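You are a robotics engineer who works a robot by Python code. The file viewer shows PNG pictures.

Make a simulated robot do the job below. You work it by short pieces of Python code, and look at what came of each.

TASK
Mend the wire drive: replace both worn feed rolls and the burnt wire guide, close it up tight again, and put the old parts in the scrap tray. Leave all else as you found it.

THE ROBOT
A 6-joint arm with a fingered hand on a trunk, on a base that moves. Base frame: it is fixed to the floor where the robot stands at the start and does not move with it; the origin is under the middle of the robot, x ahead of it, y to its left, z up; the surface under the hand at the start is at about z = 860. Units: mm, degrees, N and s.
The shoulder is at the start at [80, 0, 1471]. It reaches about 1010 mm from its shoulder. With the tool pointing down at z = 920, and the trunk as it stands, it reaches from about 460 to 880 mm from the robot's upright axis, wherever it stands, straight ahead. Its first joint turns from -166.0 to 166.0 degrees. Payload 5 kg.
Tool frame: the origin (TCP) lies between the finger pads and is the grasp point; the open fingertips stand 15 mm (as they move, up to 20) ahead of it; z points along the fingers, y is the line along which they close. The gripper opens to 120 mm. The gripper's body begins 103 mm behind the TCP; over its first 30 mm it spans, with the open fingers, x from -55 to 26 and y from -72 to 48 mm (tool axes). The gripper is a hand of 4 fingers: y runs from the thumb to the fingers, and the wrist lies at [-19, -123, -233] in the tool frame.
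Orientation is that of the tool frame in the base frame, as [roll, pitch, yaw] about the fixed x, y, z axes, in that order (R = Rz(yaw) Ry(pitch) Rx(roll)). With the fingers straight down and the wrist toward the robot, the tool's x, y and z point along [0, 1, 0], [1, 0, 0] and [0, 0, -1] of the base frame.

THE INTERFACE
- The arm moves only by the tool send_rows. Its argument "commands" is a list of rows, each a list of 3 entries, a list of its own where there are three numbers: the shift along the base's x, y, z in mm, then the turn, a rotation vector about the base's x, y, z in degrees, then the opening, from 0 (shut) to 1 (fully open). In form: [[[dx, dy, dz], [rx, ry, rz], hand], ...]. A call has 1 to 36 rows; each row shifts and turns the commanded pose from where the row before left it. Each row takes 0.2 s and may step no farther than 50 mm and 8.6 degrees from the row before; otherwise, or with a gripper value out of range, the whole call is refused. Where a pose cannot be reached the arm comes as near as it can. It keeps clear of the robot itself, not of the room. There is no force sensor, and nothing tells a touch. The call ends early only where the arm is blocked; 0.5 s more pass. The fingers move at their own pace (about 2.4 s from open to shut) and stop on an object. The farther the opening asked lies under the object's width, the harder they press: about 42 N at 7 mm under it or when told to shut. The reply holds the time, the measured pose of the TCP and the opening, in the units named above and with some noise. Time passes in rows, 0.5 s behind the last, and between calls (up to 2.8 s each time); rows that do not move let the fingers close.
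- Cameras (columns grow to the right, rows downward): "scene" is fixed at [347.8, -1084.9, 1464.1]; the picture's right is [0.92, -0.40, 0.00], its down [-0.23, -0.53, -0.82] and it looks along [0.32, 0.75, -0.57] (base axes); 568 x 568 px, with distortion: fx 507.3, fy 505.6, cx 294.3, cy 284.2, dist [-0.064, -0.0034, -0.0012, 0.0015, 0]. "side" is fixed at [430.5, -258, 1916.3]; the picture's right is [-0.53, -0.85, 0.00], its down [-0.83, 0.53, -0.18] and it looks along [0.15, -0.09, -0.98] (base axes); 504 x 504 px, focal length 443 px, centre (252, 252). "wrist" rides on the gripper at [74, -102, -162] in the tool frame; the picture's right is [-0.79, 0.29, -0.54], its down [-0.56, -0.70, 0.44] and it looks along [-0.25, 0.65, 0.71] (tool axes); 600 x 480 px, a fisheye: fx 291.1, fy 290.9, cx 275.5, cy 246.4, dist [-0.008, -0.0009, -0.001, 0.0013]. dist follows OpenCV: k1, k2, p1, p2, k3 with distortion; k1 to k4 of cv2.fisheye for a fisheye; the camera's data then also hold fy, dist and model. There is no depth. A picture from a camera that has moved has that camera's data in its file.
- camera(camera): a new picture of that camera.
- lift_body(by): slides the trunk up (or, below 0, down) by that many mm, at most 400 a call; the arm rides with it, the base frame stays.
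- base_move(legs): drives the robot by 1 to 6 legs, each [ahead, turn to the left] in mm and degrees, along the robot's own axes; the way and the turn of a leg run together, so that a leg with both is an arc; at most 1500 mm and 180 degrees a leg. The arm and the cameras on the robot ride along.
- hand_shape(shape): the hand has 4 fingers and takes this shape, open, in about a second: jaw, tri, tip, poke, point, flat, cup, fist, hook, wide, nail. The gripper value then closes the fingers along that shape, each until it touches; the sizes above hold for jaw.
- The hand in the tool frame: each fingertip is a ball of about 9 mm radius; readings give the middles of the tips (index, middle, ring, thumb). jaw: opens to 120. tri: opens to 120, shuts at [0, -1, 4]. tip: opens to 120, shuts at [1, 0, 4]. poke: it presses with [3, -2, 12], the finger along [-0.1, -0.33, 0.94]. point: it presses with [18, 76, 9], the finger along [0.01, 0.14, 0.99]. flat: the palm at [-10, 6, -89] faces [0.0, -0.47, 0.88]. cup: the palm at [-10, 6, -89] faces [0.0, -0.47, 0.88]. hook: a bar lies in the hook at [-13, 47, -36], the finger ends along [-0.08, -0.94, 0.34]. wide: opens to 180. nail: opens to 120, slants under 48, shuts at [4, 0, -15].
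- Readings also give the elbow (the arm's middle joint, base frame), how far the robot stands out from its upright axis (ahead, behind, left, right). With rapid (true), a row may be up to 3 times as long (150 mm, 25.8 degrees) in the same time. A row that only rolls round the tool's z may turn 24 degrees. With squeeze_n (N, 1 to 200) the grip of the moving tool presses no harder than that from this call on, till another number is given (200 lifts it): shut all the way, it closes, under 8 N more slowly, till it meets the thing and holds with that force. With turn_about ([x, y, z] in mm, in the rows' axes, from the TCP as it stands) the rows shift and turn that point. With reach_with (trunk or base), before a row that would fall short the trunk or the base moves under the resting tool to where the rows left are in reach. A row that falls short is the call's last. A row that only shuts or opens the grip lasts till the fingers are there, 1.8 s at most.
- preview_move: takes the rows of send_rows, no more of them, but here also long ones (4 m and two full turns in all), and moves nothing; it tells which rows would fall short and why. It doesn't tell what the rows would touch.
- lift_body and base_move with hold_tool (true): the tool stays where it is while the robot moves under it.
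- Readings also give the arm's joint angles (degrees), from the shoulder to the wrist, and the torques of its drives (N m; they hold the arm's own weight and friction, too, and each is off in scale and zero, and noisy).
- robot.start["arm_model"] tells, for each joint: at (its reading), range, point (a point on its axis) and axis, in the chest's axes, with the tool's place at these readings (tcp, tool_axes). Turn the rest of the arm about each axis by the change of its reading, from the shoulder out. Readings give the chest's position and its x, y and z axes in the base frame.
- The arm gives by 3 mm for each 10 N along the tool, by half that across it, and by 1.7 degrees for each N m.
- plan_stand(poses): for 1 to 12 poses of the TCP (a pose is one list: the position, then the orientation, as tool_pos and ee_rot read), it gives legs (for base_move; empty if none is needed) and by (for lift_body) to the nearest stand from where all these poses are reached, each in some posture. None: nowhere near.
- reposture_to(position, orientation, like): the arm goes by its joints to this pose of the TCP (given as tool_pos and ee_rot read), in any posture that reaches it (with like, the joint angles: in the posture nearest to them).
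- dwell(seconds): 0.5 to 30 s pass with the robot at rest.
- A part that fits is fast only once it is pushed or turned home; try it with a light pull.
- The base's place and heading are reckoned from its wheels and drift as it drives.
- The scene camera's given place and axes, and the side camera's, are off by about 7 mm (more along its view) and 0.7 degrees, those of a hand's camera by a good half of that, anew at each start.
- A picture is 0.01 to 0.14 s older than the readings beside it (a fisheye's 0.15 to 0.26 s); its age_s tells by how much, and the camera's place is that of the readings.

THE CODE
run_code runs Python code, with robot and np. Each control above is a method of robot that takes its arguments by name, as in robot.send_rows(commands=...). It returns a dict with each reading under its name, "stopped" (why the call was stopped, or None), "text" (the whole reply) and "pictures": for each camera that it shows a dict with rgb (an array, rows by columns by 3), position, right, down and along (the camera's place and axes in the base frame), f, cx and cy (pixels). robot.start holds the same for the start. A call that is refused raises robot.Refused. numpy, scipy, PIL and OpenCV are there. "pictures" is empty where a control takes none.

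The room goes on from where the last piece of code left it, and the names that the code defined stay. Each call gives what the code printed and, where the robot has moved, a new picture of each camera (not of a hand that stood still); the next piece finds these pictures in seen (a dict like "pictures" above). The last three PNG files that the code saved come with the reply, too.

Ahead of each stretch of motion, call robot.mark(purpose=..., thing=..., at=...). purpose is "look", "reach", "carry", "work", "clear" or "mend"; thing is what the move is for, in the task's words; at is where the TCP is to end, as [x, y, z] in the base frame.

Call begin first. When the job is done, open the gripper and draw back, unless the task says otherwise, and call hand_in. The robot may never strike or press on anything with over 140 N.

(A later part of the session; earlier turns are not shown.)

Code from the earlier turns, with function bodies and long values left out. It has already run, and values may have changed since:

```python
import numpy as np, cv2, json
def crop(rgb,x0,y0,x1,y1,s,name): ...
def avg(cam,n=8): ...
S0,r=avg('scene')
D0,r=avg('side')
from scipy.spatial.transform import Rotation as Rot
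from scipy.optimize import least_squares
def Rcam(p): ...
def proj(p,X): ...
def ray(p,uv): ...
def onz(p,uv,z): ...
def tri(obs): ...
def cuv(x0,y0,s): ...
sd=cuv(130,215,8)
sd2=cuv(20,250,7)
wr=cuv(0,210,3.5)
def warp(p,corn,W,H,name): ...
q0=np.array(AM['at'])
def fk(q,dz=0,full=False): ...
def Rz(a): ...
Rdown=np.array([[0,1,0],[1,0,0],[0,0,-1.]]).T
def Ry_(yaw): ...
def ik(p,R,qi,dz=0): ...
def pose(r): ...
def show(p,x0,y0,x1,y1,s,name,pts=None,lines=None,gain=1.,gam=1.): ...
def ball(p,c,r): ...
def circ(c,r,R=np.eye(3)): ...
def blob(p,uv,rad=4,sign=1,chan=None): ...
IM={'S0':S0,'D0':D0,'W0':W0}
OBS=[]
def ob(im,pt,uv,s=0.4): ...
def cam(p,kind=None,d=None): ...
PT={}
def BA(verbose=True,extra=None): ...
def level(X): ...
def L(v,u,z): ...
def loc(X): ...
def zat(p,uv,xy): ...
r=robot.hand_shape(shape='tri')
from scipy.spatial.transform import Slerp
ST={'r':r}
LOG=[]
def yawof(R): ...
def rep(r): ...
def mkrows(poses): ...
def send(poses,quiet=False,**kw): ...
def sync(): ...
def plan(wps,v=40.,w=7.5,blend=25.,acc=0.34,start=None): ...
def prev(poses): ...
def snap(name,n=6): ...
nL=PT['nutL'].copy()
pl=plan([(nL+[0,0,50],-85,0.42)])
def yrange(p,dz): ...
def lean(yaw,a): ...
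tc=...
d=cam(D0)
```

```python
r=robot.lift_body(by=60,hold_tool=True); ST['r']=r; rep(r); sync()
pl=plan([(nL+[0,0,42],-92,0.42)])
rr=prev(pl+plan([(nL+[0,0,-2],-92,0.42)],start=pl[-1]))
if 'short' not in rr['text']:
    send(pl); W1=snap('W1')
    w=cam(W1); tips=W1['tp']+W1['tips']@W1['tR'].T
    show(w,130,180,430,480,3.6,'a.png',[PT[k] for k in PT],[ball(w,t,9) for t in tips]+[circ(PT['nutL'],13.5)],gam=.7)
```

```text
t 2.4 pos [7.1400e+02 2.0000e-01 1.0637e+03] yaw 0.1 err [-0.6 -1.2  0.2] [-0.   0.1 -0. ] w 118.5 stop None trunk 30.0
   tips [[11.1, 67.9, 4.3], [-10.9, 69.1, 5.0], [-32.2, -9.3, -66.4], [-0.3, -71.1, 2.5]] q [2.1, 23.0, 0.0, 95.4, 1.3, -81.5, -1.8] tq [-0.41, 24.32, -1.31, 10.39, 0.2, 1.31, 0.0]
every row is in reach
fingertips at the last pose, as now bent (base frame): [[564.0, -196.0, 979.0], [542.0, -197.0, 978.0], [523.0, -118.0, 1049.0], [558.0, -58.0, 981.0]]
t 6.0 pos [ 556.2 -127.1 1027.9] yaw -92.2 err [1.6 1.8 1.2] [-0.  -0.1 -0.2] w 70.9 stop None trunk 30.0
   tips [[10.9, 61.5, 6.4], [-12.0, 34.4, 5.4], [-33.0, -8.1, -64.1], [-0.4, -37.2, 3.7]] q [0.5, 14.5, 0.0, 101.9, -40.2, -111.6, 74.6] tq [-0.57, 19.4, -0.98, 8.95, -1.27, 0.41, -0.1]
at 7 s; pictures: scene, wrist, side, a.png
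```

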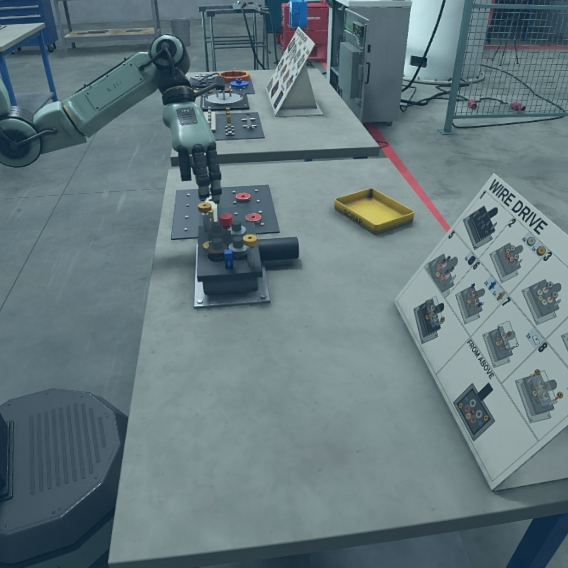

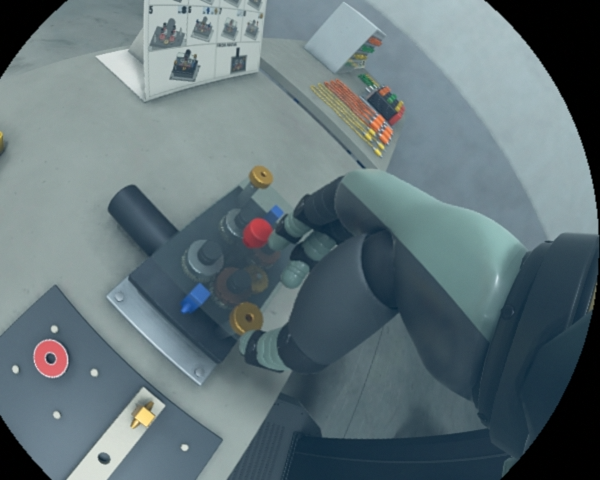

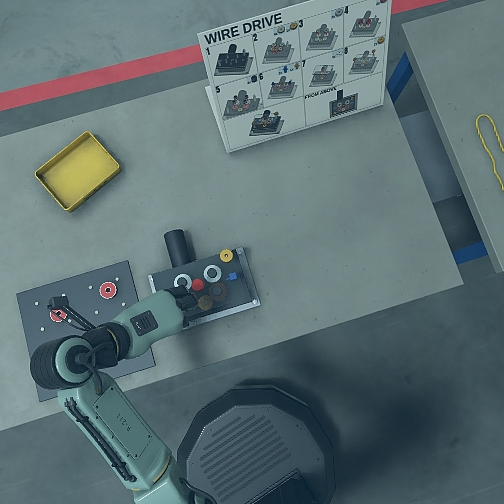

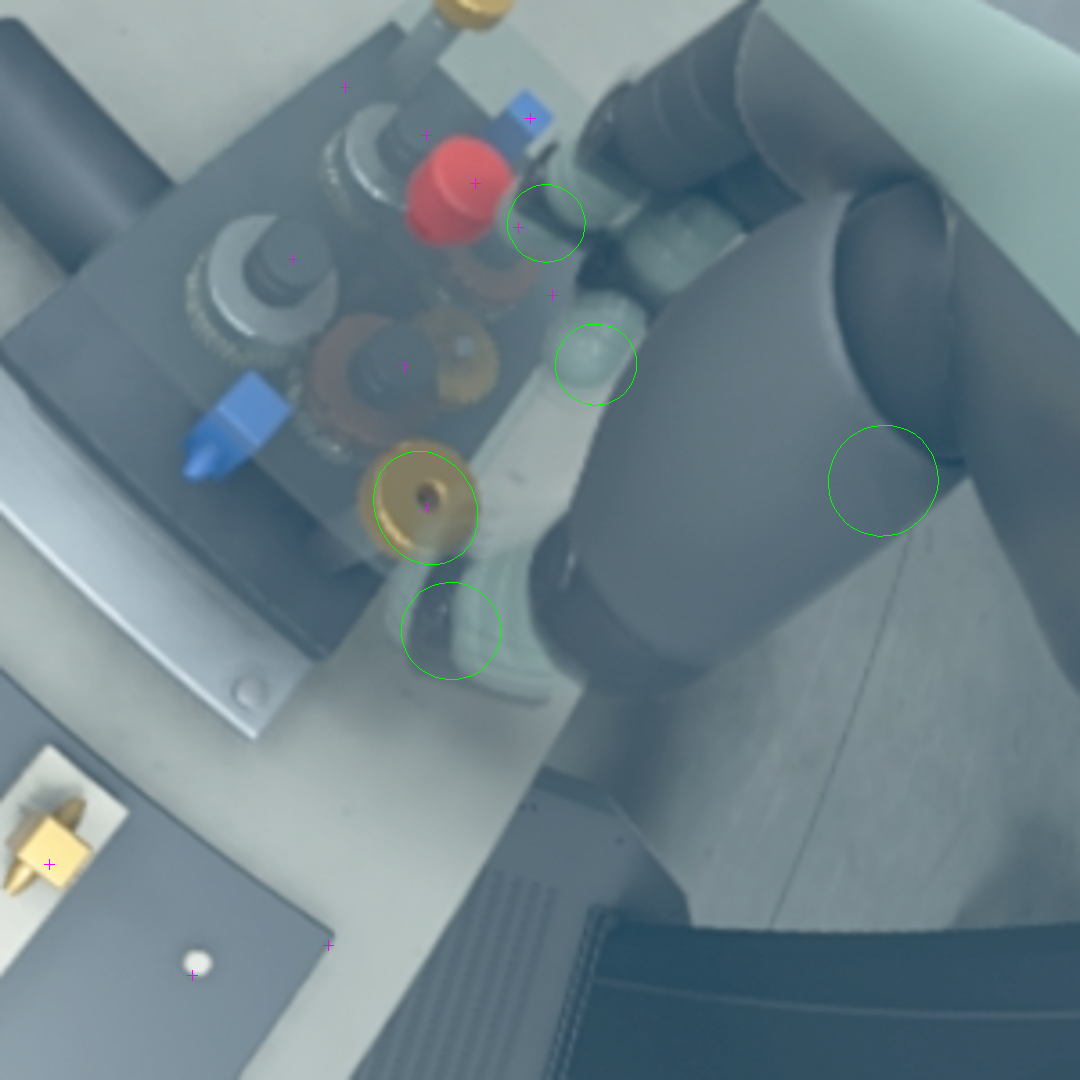

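```python
W1=snap('W1'); w=cam(W1)
show(w,200,160,420,400,4.5,'a.png',None,[ball(w,t,9) for t in tips],gam=.7)
S1=robot.camera(camera='scene')['pictures']['scene']; s=cam(S1)
show(s,150,100,270,230,8,'b.png',None,[ball(s,t,9) for t in tips],gam=.7)
D1=robot.camera(camera='side')['pictures']['side']; d=cam(D1)
show(d,100,260,220,360,8,'c.png',None,[ball(d,t,9) for t in tips],gam=.7)
print(ST['r']['text'])
```

```text
clock: 6.0
tool_pos: [556.2, -127.1, 1027.9]
ee_rot: [180.0, -0.1, -2.2]
grip_width: 70.9
shape: tri
fingertips: [[10.9, 61.5, 6.4], [-12.0, 34.4, 5.4], [-33.0, -8.1, -64.1], [-0.4, -37.2, 3.7]]
joint angles: [0.5, 14.5, 0.0, 101.9, -40.2, -111.6, 74.6]
joint torques: [-0.57, 19.4, -0.98, 8.95, -1.27, 0.41, -0.1]
elbow: [220.7, -2.1, 1141.3]
joints allow a turn about the tool's z of: [0.0, -160.0]
trunk travel left (down, up): [-810.0, 30.0]
robot x, y, heading: [0.4, -0.0, -0.4]
stands out: [651.0, 296.0, 338.0, 338.0]
chest position: [-0.2, -1.0, 1528.4]
chest axes: [[1.0, 0.0, 0.0001], [0.0, 1.0, 0.0], [-0.0001, 0.0, 1.0]]
at 7 s; pictures: a.png, b.png, c.png
```

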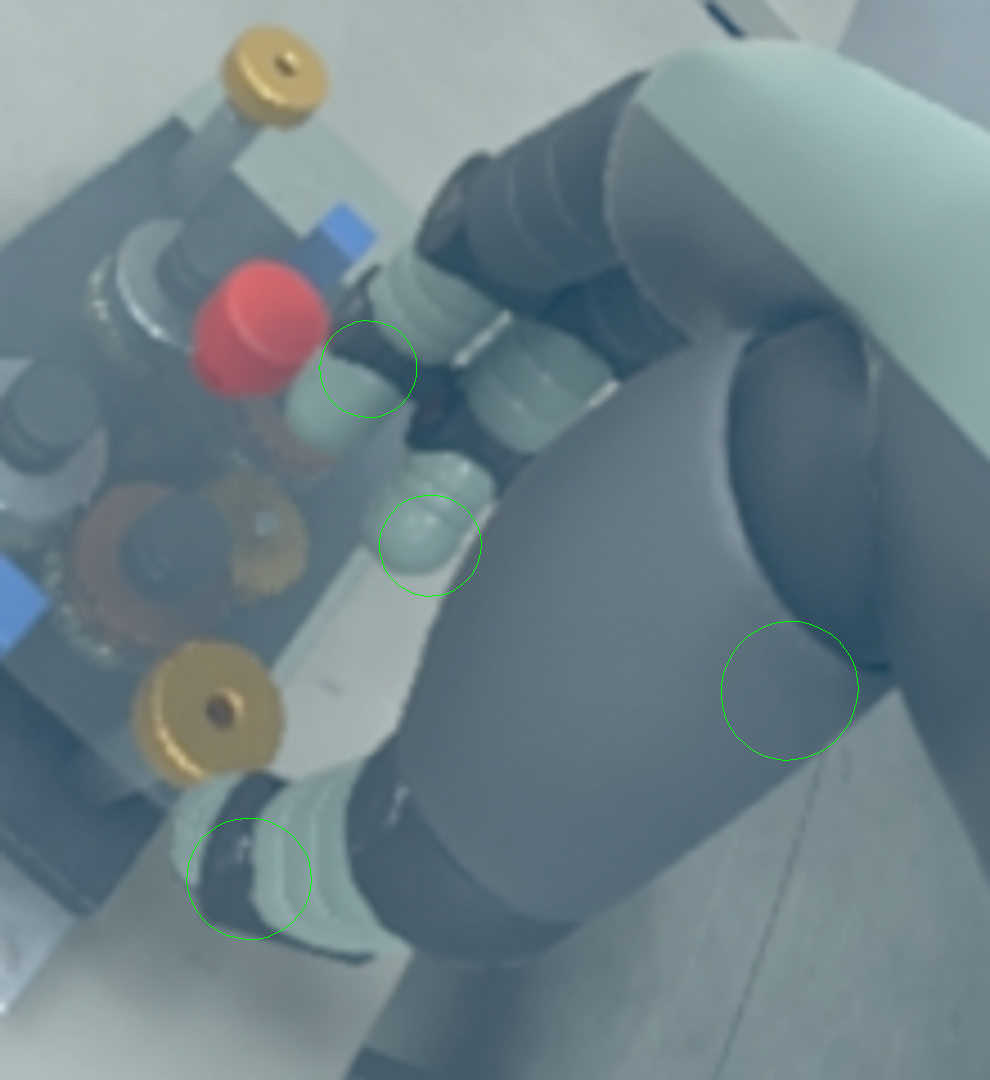

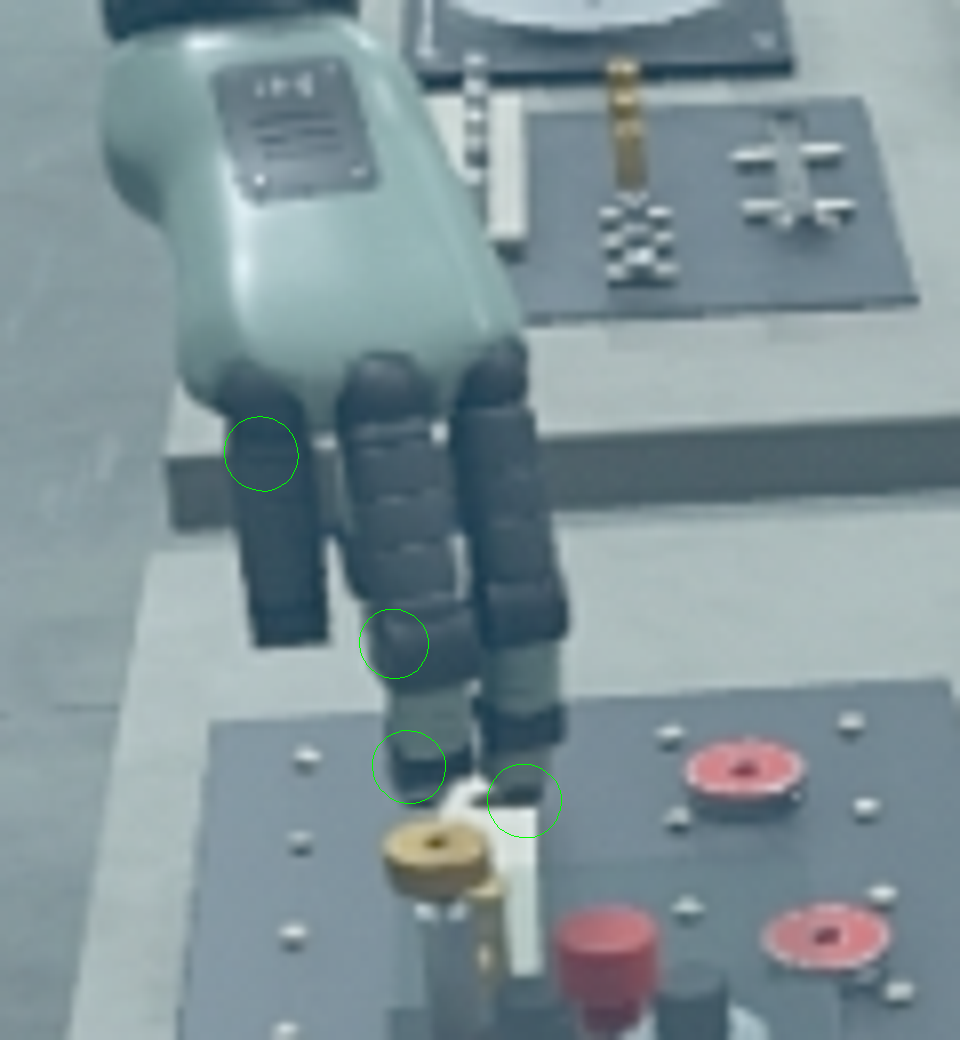

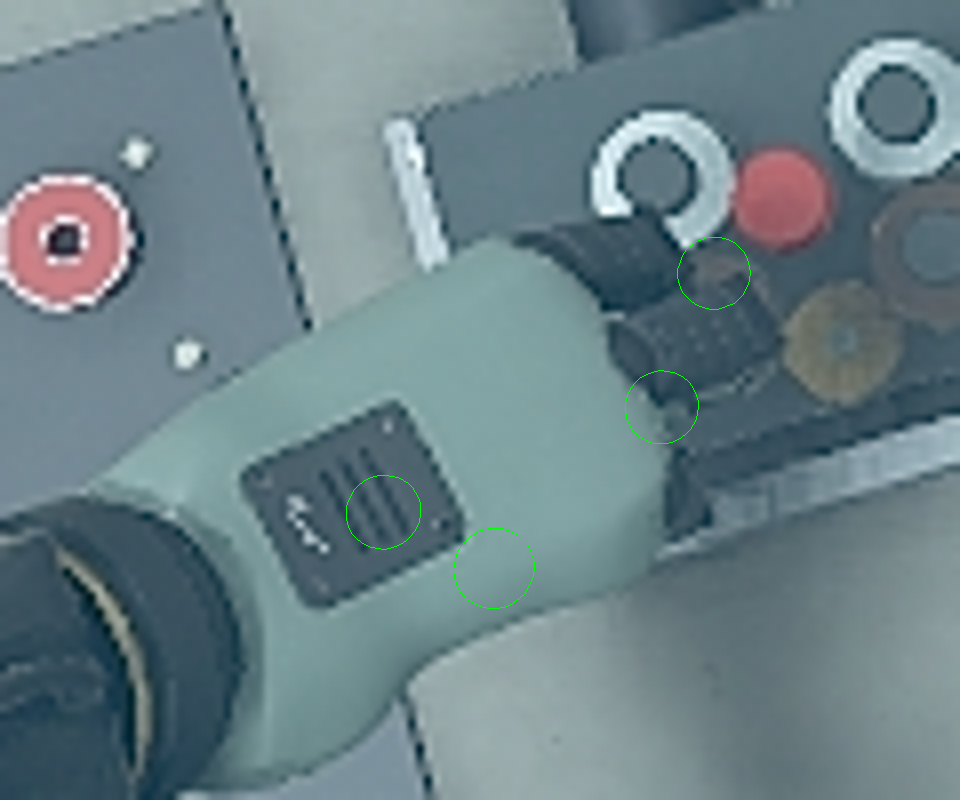

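```python
def edgefit(p,c,rad,R=np.eye(3),chan=(1/3,1/3,1/3),sign=None,arc=None,srch=2.5,n=48):
    """edge points (pixels) near the projected circle"""
    g=(p['rgb'].astype(np.float32)@np.array(chan,np.float32)); out=[]
    ts=np.linspace(0,2*np.pi,n,endpoint=False) if arc is None else np.radians(np.linspace(arc[0],arc[1],n))
    for t in ts:
        e=R[:,0]*np.cos(t)+R[:,1]*np.sin(t); tg=-R[:,0]*np.sin(t)+R[:,1]*np.cos(t)
        a,b,o=proj(p,[c+rad*e,c+rad*e+.1*tg,c+(rad+.1)*e]); d=b-a; nn=np.array([d[1],-d[0]]); nn/=np.linalg.norm(nn)
        if nn@(o-a)<0: nn=-nn
        s=np.arange(-srch-1,srch+1.01,.1); xy=(a+s[:,None]*nn).astype(np.float32)
        v=cv2.remap(g,xy[None,:,0],xy[None,:,1],cv2.INTER_CUBIC)[0]; dv=v[10:]-v[:-10]; sm=s[5:-5]
        dv=np.abs(dv) if sign is None else dv*sign
        k=np.argmax(dv)
        if 3<k<len(dv)-4 and dv[k]>4:
            m=(np.abs(sm-sm[k])<1.0); ww=np.clip(dv[m]-.6*dv[k],0,None); out.append((a+nn*(ww@sm[m])/ww.sum(),dv[k]))
    return np.array([o[0] for o in out]),np.array([o[1] for o in out])
def fitcirc(p,c,rad,fixr=False,**kw):
    c=np.array(c,float)
    for it in range(3):
        e,wg=edgefit(p,c,rad,**kw); X=np.array([onz(p,uv,c[2]) for uv in e])[:,:2]
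        s=least_squares(lambda x:(np.linalg.norm(X-x[:2],axis=1)-(rad if fixr else x[2]))*np.sqrt(wg/wg.mean()),[c[0],c[1],rad],loss='cauchy',f_scale=.25)
        c[:2]=s.x[:2]; rad=rad if fixr else s.x[2]
    return c,rad,np.median(np.abs(s.fun)),len(e)
show(w,0,150,320,480,3.5,'a.png',[PT[k] for k in PT],None,gam=.7)
for k in['s20','s21','s30','s31','s33']:
    uv0=proj(w,PT[k])[0]; 
    try: uv=blob(W1,uv0+[1,-2],5); print(k,uv0.round(1),(uv-uv0).round(1))
    except Exception as e: print(k,'x',uv0)
```

```text
s20 [ 12.4 371.8] [ 2.5 -3. ]
s21 [ 53.9 417.7] [ 2.3 -3. ]
s30 [ 51.3 331.7] [ 2.5 -3.1]
s31 [ 91.5 375.5] [ 2.3 -3.2]
s33 [183.2 450.7] [ 1.1 -3.5]
at 7 s; pictures: a.png
```

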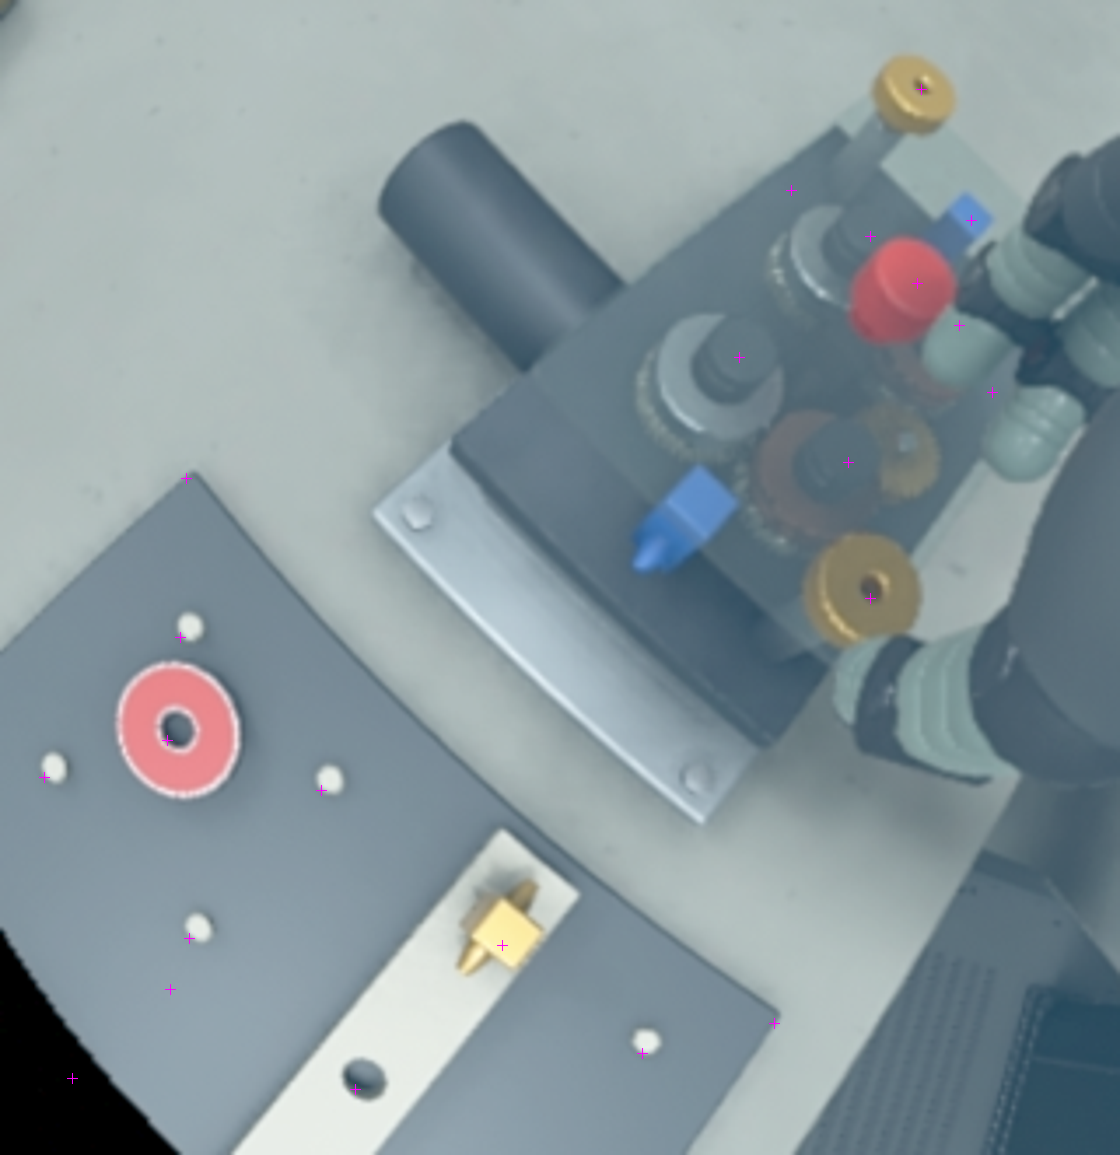

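```python
for k in['s20','s21','s30','s31','s33']: ob('W1',k,blob(W1,proj(w,PT[k])[0]+[1,-2],5),.35)
c_=cuv(0,150,3.5)
for k,uv in dict(nutR=(921,87),nutL=(872,587),knob=(917,277),blueR=(970,214),capPL=(741,349),new1=(177,729),guide=(507,932),hole2=(364,1079),boardc=(193,472),boardc2=(779,1015)).items(): ob('W1',k,c_(*uv),.6)
ob('W1','plateL1',c_(374,513),.6); ob('W1','plateL2',c_(703,823),.6); ob('W1','boltL1',c_(417,514),.6); ob('W1','boltL2',c_(696,776),.6)
ob('D0','plateL1',sd(146,481),.6); ob('D0','plateL2',sd(276,962),.6); ob('D0','boltL2',sd(295,915),.6); ob('W0','plateL1',wr(895,694),.6); ob('W0','boltL1',wr(902,729),.6)
ob('W1','barc1',c_(503,828),.6); ob('W1','barc2',c_(580,894),.6); ob('W0','barc1',wr(669,823),.6); ob('W0','barc2',wr(619,887),.6); ob('D0','barc1',sd2(825,490),.6); ob('D0','barc2',sd2(851,578),.6)
for k,uv in dict(s00=(36,304),s10=(43,331)).items(): pass
d=cam(D1); IM['D1']=D1
for k in['s00','s01','s10','s20','s21','s30','s31','s11']:
    uv0=proj(d,PT[k])[0]; uv=blob(D1,uv0,2.5); print(k,(uv-uv0).round(2))
    if k in('s00','s01','s10') and np.abs(uv-uv0).max()<1: ob('D1',k,uv,.3)
SD=BA(extra=level)
for k in ['nutL','nutR','knob','capFL','capFR','capPL','capPR','new1','guide','boardc','s30','barc1','plateL1']: print(k,np.round(PT[k],1),np.round(SD[k],1))
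```

```text
s00 [-0.22 -0.11]
s01 [-0.1   0.02]
s10 [-0.16 -0.34]
s20 [ 0.07 -0.01]
s21 [-0.03 -0.07]
s30 [ 0.09 -0.06]
s31 [-0.01  0.11]
s11 [-0.22 -0.12]
S [ 5.85  1.08 -2.03  0.51  0.2   0.49] [3.34 2.83 5.24 0.13 0.15 0.17]
D [-2.54 -4.13  3.69  0.15 -0.06  0.25] [3.47 3.38 4.18 0.2  0.2  0.17]
W [ 2.15  0.89 -5.1   0.32 -0.01 -0.01] [1.02 1.11 1.12 0.21 0.19 0.15]
rms 0.39 big: []
nutL [ 553.7 -130.5  984. ] [0.8 0.9 1.3]
nutR [ 598.4 -295.9  983.9] [1.1 1.5 1.3]
knob [ 576.2 -213.   994.4] [0.9 1.2 1.3]
capFL [ 564.2 -175.2  959.9] [1.1 1.3 1.4]
capFR [ 547.9 -240.   960. ] [1.1 1.5 1.4]
capPL [ 604.8 -185.6  960. ] [0.8 1.1 1.4]
capPR [ 586.5 -250.8  960. ] [1.1 1.5 1.4]
new1 [694.3 -23.1 875.5] [0.8 0.7 1.9]
guide [587.7 -21.2 913.3] [0.6 0.7 2.3]
boardc [735.4 -94.7 862.2] [1.  0.9 1.8]
s30 [707.5 -52.1 868.6] [0.7 0.7 1.6]
barc1 [595.9 -48.9 878.5] [0.7 0.8 2.8]
plateL1 [ 676.3 -118.3  865.9] [1.  1.2 3.1]
at 7 s; pictures: none, as the robot has not moved
```

```python
sync(); nL=PT['nutL'].copy(); gL=np.array([nL[0],nL[1],983.5])
pl=plan([(gL,-95,0.36)],v=20)
r=send(pl)
r=send([(gL,ST['R'],0.0)])
W2=snap('W2'); w=cam(W2); tips=W2['tp']+W2['tips']@W2['tR'].T
show(w,190,200,370,380,6,'a.png',[nL],[ball(w,t,9) for t in tips]+[circ(nL,13.5)],gam=.7)
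S1=robot.camera(camera='scene')['pictures']['scene']; s=cam(S1)
show(s,165,160,255,250,10,'b.png',None,[ball(s,t,9) for t in tips],gam=.7)
```

```text
t 8.6 pos [ 554.2 -130.1  984.5] yaw -95.0 err [0.5 0.4 1. ] [-0.2 -0.1 -0. ] w 43.2 stop None trunk 30.0
   tips [[10.7, 30.1, 4.6], [-11.8, 30.2, 4.8], [-33.0, -7.5, -65.9], [-0.1, -32.1, 4.0]] q [0.8, 13.5, 0.0, 95.8, -39.2, -107.7, 81.3] tq [-0.35, 16.77, -1.6, 7.6, -0.68, 0.3, -0.1]
t 10.3 pos [ 554.8 -132.9  985.2] yaw -95.0 err [ 1.1 -2.4  1.7] [-0.4 -0.3 -0. ] w 17.9 stop None trunk 30.0
   tips [[12.1, 11.9, 6.5], [-12.0, 16.3, 3.8], [-33.0, -7.5, -65.9], [-0.1, -27.4, 4.1]] q [0.8, 13.4, 0.0, 95.9, -39.5, -107.6, 81.3] tq [-1.65, 15.9, -1.47, 7.03, 0.86, -0.15, -0.31]
at 10 s; pictures: scene, wrist, side, a.png, b.png
```

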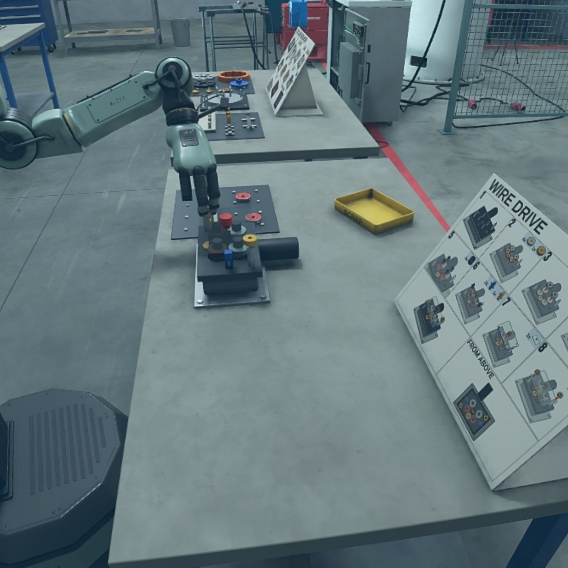

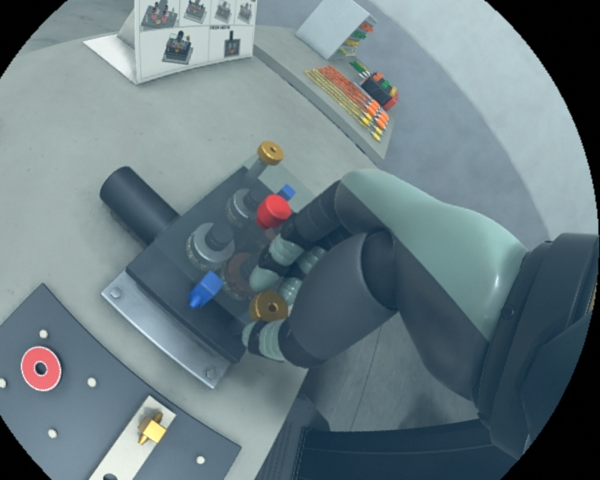

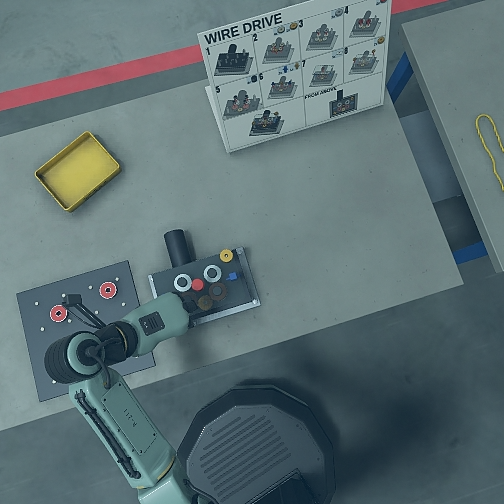

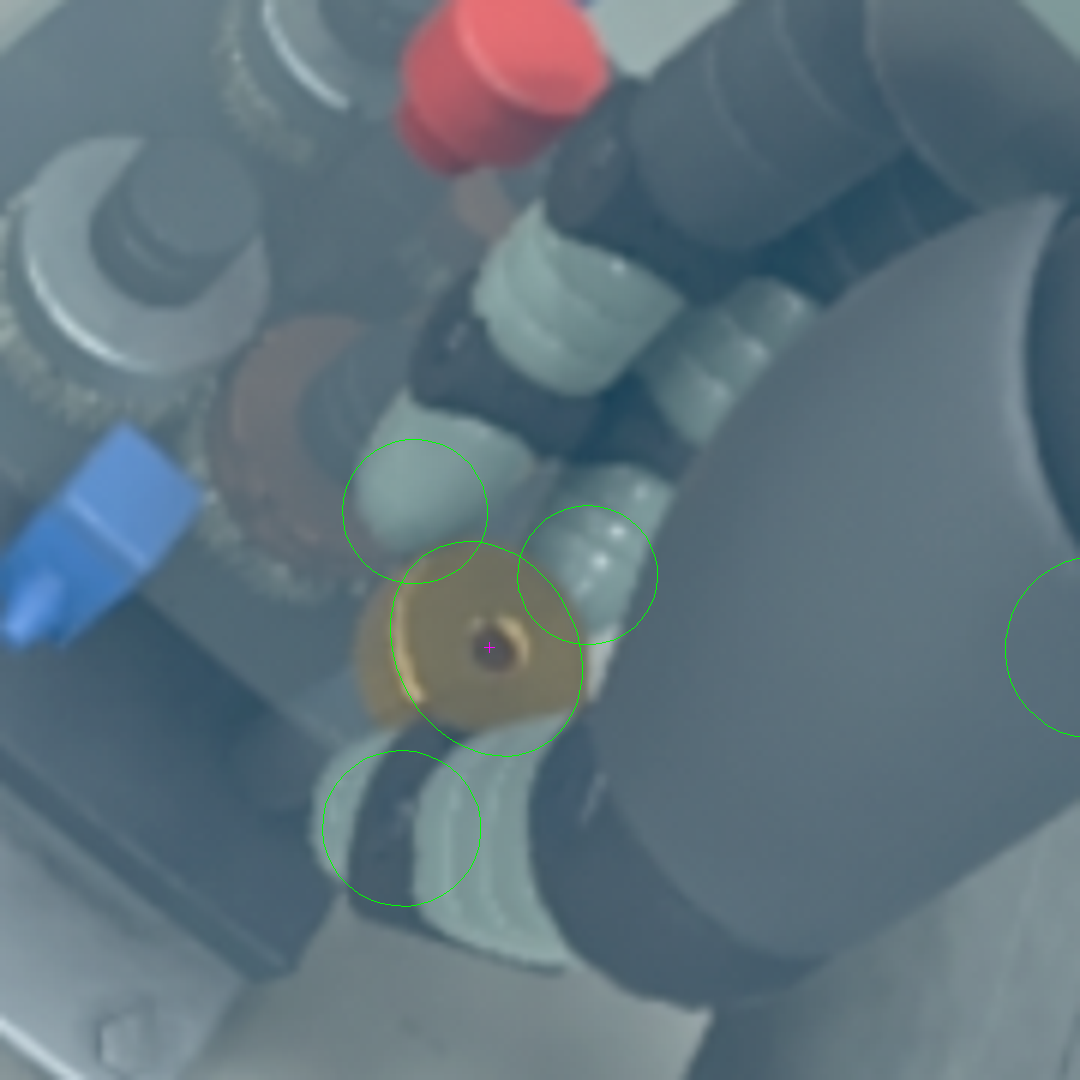

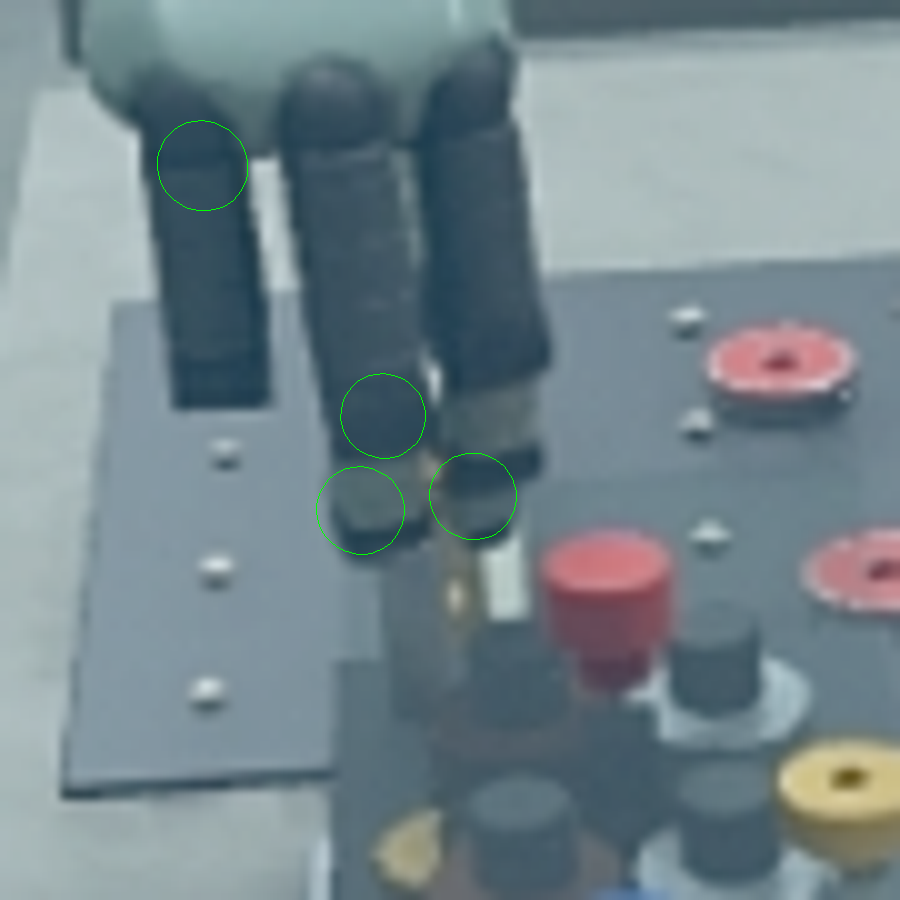

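```python
def stroke(y0,y1,p0,p1,o0,o1=None,wmax=18.,off=(0,0),ofrac=(0,1)):
    """roll about the upright through p0..p1; the TCP sits at -off (tool x,y) from that axis"""
    n=int(np.ceil(abs(y1-y0)/wmax))+2; v=np.minimum(np.minimum(np.arange(n)+.7,n-np.arange(n)-.3)/2.5,1); s=np.cumsum(v)/v.sum()
    out=[]
    for t in s:
        R=Ry_(y0+(y1-y0)*t); o=o0 if o1 is None else o0+(o1-o0)*np.clip((t-ofrac[0])/(ofrac[1]-ofrac[0]),0,1)
        out.append((np.array(p0)+(np.array(p1)-np.array(p0))*t-R@np.array([off[0],off[1],0.]),R,o))
    return out
robot.mark(purpose='work',thing='left thumb nut: unscrew',at=list(gL))
pl=stroke(-95,78,gL,gL+[0,0,1.5],0.0)
print([round(yawof(p[1])) for p in pl])
try: rr=prev(pl)
except Exception as e: print(e)
if 'short' not in rr['text']:
    try: r=send(pl)
    except robot.Refused as e: print('refused',e)
```

```text
[-90, -78, -61, -43, -26, -8, 9, 26, 44, 61, 73, 78]
every row is in reach
fingertips at the last pose, as now bent (base frame): [[544.0, -117.0, 978.0], [568.0, -118.0, 980.0], [584.0, -146.0, 1050.0], [548.0, -158.0, 980.0]]
t 13.6 pos [ 550.9 -129.1  985.3] yaw 78.1 err [-2.8  1.4  0.3] [0.4 0.1 0.1] w 9.4 stop None trunk 30.0
   tips [[17.3, 5.9, 3.9], [-9.2, 18.4, 5.2], [-33.1, -4.6, -77.6], [-9.5, -16.8, 0.6]] q [28.8, 22.6, 0.0, 82.1, 38.7, -111.9, -94.2] tq [0.04, 24.64, -1.52, 9.16, 0.72, 1.4, -0.35]
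at 14 s; pictures: scene, wrist, side
```

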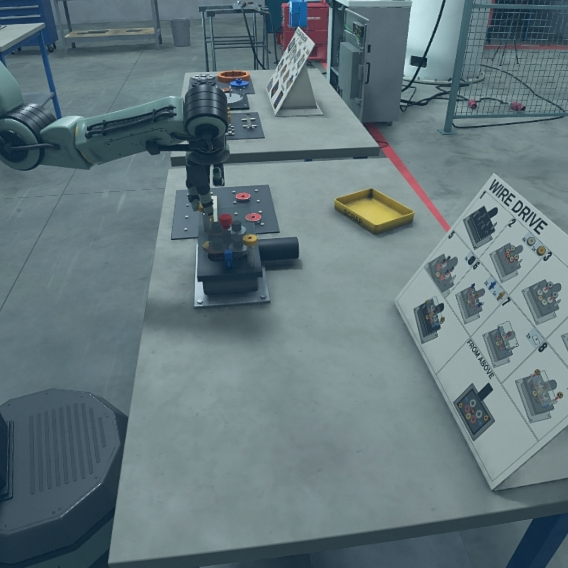

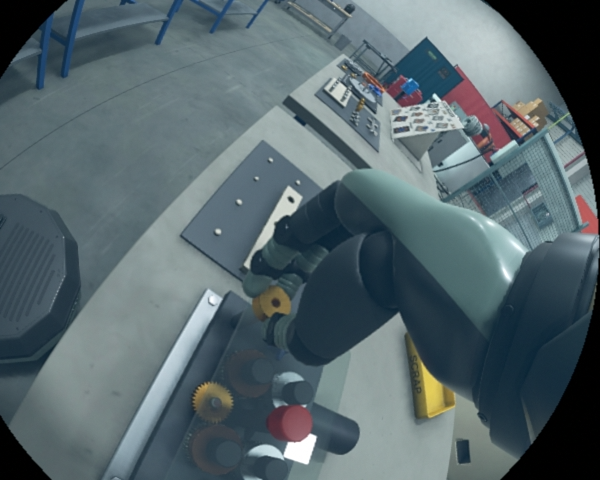

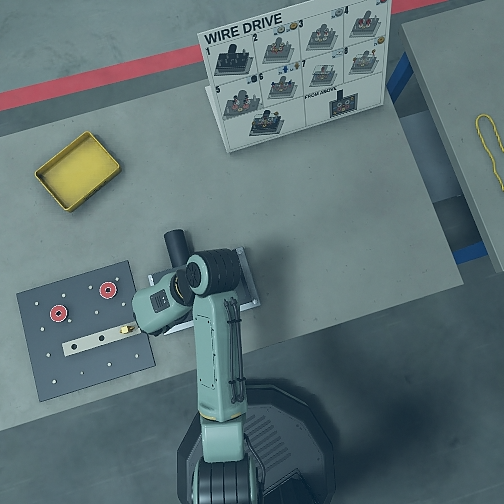

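```python
W3=snap('W3'); w=cam(W3); tips=W3['tp']+W3['tips']@W3['tR'].T
show(w,190,220,370,400,6,'a.png',[nL],[ball(w,t,9) for t in tips]+[circ(nL,13.5)],gam=.7)
show(w,90,130,370,480,3.5,'c.png',[PT[k] for k in PT if k[:3]!='tip'],None,gam=.7)
S1=robot.camera(camera='scene')['pictures']['scene']; s=cam(S1)
show(s,165,160,255,250,10,'b.png',None,[ball(s,t,9) for t in tips]+[circ(nL,13.5)],gam=.7)
print(ST['r']['text'])
```

```text
clock: 13.6
tool_pos: [550.9, -129.1, 985.3]
ee_rot: [179.6, -0.2, 168.1]
grip_width: 9.4
shape: tri
fingertips: [[17.3, 5.9, 3.9], [-9.2, 18.4, 5.2], [-33.1, -4.6, -77.6], [-9.5, -16.8, 0.6]]
joint angles: [28.8, 22.6, 0.0, 82.1, 38.7, -111.9, -94.2]
joint torques: [0.04, 24.64, -1.52, 9.16, 0.72, 1.4, -0.35]
elbow: [248.5, -92.5, 1165.5]
joints allow a turn about the tool's z of: [190.0, -10.0]
trunk travel left (down, up): [-810.0, 30.0]
robot x, y, heading: [0.5, -0.0, -0.4]
stands out: [614.0, 296.0, 338.0, 338.0]
chest position: [-0.0, 0.4, 1528.8]
chest axes: [[1.0, -0.0001, 0.0006], [0.0001, 1.0, -0.0002], [-0.0006, 0.0002, 1.0]]
at 14 s; pictures: a.png, c.png, b.png
```

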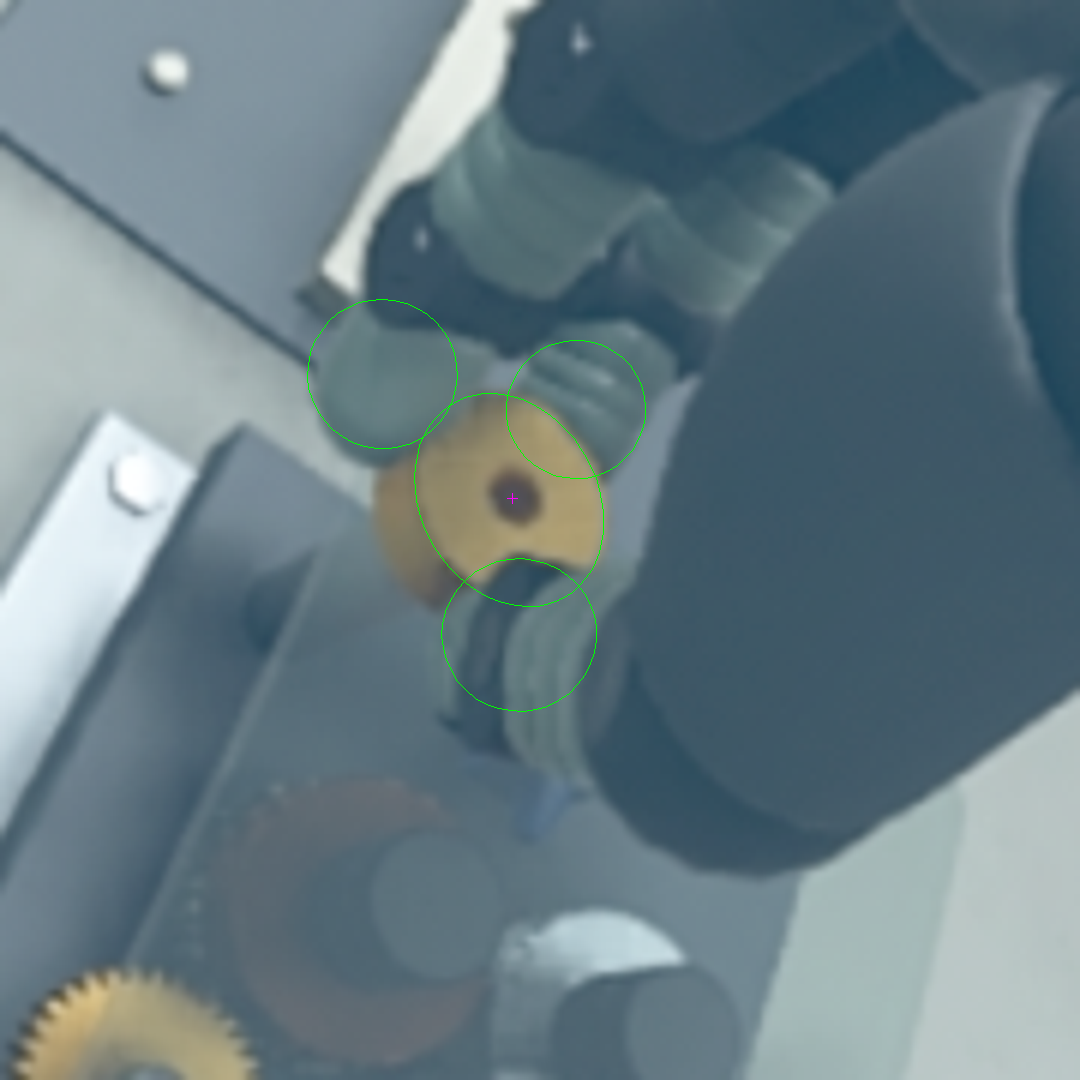

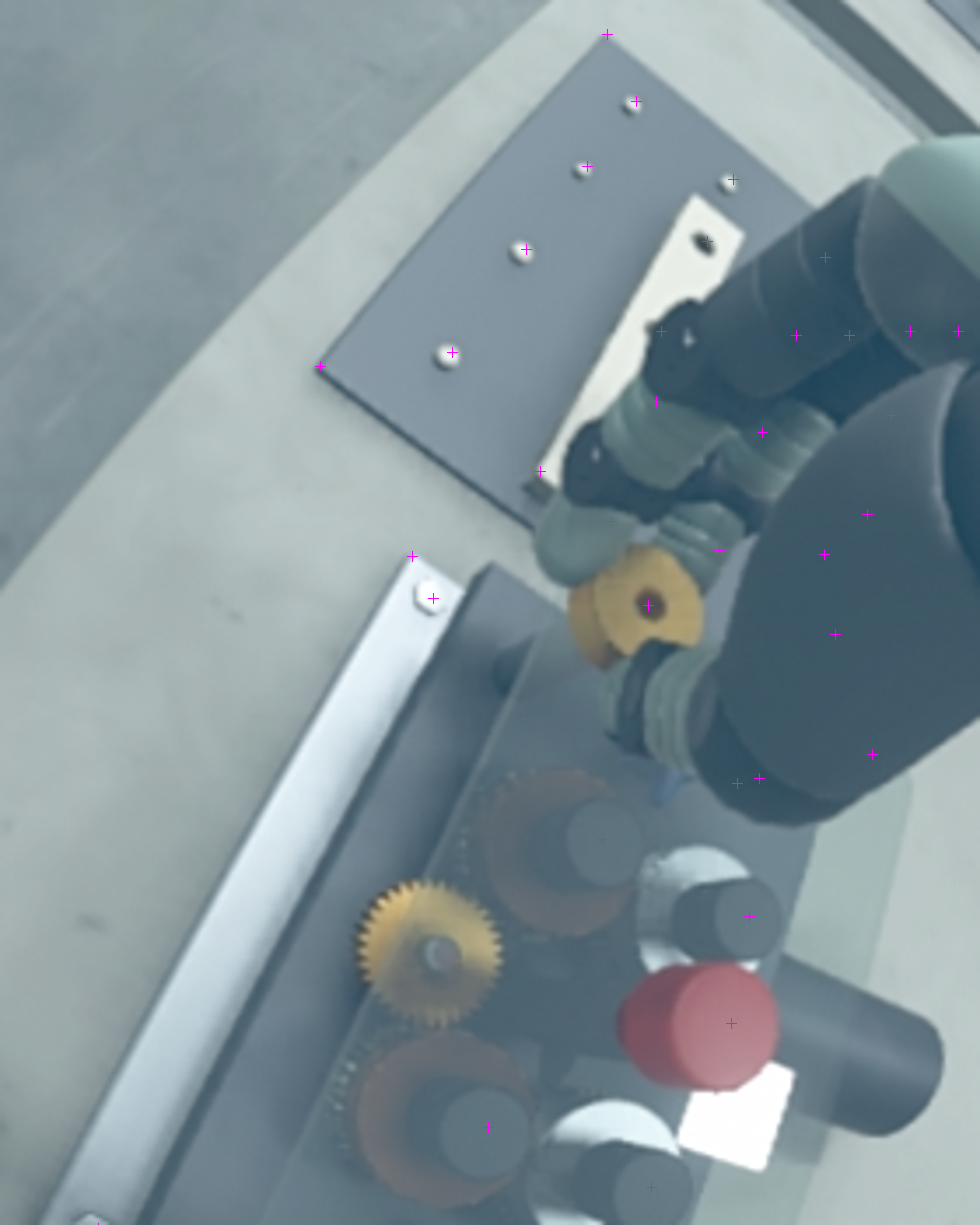

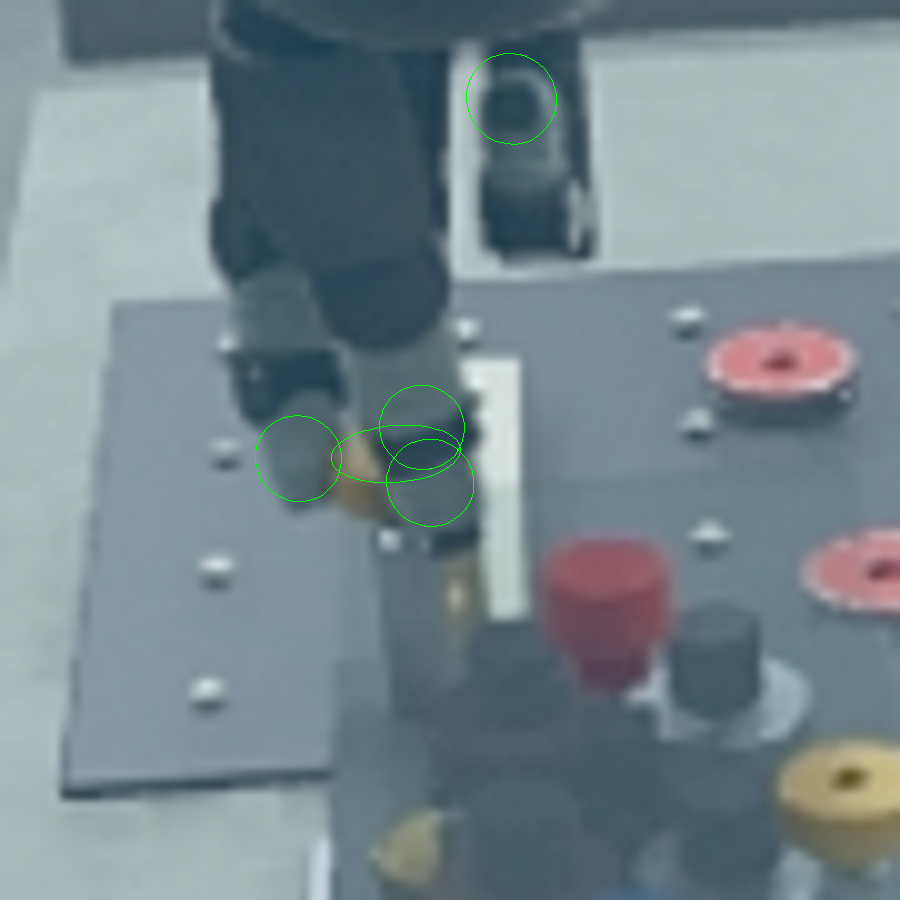

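```python
def addstuds(name,keys,rad=None,sig=.35):
    p=IM[name]; w=cam(p)
    for k in keys:
        uv0=proj(w,PT[k])[0]; rr_=rad or max(2.5,4.2*291/np.linalg.norm(PT[k]-w['position'])+1.3)
        try: uv=blob(p,uv0,rr_); ob(name,k,uv,sig); print(k,(uv-uv0).round(1),end='; ')
        except Exception as e: print(k,'x',end='; ')
    print()
addstuds('W2',['s21','s30','s31','s33']); addstuds('W3',['s03','s13','s23','s33','s02'])
c_=cuv(90,130,3.5)
for k,uv in dict(boardc2=(316,368),boardc4=(606,34),plateL2=(410,555),boltL2=(430,596),capFL=(603,842),capPL=(747,918),capFR=(486,1132),knob=(728,1026),hole1=(705,243)).items(): ob('W3',k,c_(*uv),.7)
c_=cuv(190,200,6)
ob('W2','nutL',c_(497,645),.5); ob('W2','capPL',c_(193,198),.6)
w=cam(W2)
for k,rad,ch,sg in [('new1',18.3,(1,-.5,-.5),-1)]:
    for nm in['W0','W1','W2']:
        ww=cam(IM[nm]); c,rad_,e,n=fitcirc(ww,PT[k],rad,chan=ch,sign=sg,srch=3); print(nm,k,c.round(2),round(rad_,2),e.round(2),n)
        OBS[:]=[o for o in OBS if not(o[0]==nm and o[1]==k)]; ob(nm,k,proj(ww,c)[0],.25)
show(w,0,130,320,480,3.2,'a.png',[PT[k] for k in PT if k[:3]!='tip'],None,gam=.7)
```

```text
s21 [0.1 0.6]; s30 [ 0.2 -0.1]; s31 [0.3 0.3]; s33 [0.8 0.4]; 
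s03 [-1.   0.5]; s13 [-1.   0.5]; s23 [-0.9  0.4]; s33 [-0.9  0.5]; s02 [-1.2  0.6]; 
W0 new1 [694.28 -23.38 875.46] 18.33 0.12 48
W1 new1 [694.27 -23.49 875.46] 18.31 0.1 48
W2 new1 [694.14 -22.91 875.46] 18.34 0.09 48
at 14 s; pictures: a.png
```

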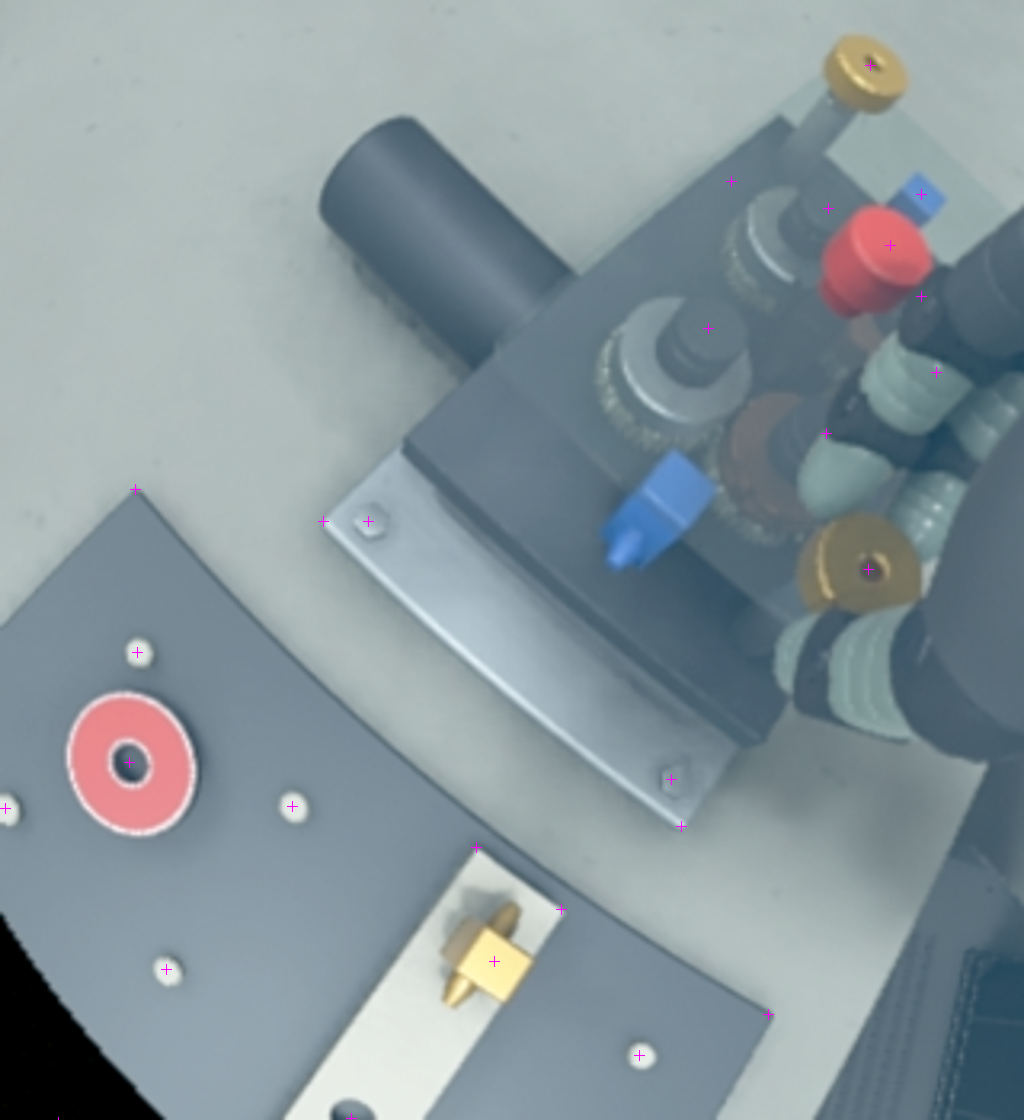

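```python
c_=cuv(0,130,3.2)
for k,uv in dict(nutR=(873,64),knob=(891,244),blueR=(922,195),guide=(496,964),barc1=(478,848),barc2=(564,911),plateL1=(324,524),plateL2=(683,827),boardc=(137,489),boardc2=(772,1015),boltL1=(371,522),boltL2=(674,780)).items(): ob('W2',k,c_(*uv),.6)
SD=BA(extra=level)
for k in ['nutL','nutR','knob','capFL','capFR','capPL','capPR','new1','guide','boardc','s30','barc1','plateL1']: print(k,np.round(PT[k],1),np.round(SD[k],1))
nL=PT['nutL'].copy()
for nm in['W1','W2','W3']:
    w=cam(IM[nm]); c,rad,e,n=fitcirc(w,nL,3.0,srch=2,n=24); print(nm,c.round(2),round(rad,2),round(e,2),n, zat(w,proj(w,c)[0],nL))
w=cam(W3); print(zat(w,cuv(190,220,6)(515,497),nL), zat(w,cuv(90,130,3.5)(728,1026),PT['knob']))
```

```text
S [ 5.18  1.23 -4.28  0.53  0.15  0.45] [2.71 2.3  3.99 0.11 0.13 0.15]
D [-2.19 -4.62  1.58  0.17 -0.09  0.19] [3.12 3.21 3.29 0.19 0.19 0.14]
W [ 1.76  1.04 -5.55  0.27 -0.16 -0.08] [0.77 0.72 0.84 0.12 0.14 0.11]
rms 0.38 big: []
nutL [ 553.3 -130.8  984.4] [0.5 0.5 1.1]
nutR [ 597.9 -296.8  984.3] [0.7 1.  1.1]
knob [ 576.  -213.7  994.4] [0.5 0.6 1.1]
capFL [ 564.1 -175.7  960. ] [0.6 0.6 1.2]
capFR [ 547.5 -241.   960.1] [0.6 0.7 1.2]
capPL [ 604.3 -186.   960. ] [0.5 0.5 1.1]
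capPR [ 586.2 -251.4  960.1] [0.9 1.1 1.2]
new1 [694.3 -23.4 875.8] [0.5 0.5 1.5]
guide [587.6 -21.  913.3] [0.5 0.5 2. ]
boardc [735.4 -95.4 862.1] [0.7 0.6 1.4]
s30 [707.6 -52.5 868.2] [0.5 0.5 1.3]
barc1 [595.7 -49.1 877.9] [0.5 0.5 2.5]
plateL1 [ 676.2 -118.5  865.5] [0.7 1.  3. ]
W1 [ 553.87 -130.38  984.36] 3.09 0.09 24 [ 553.5 -130.9  983.3]
W2 [ 553.11 -130.41  984.36] 3.0 0.1 24 [ 553.  -130.5  984.2]
W3 [ 554.16 -130.37  984.36] 3.64 0.06 24 [ 553.5 -131.   985.5]
[ 553.5 -130.9  985.3] [ 576.  -213.7  993.8]
at 14 s; pictures: none, as the robot has not moved
```

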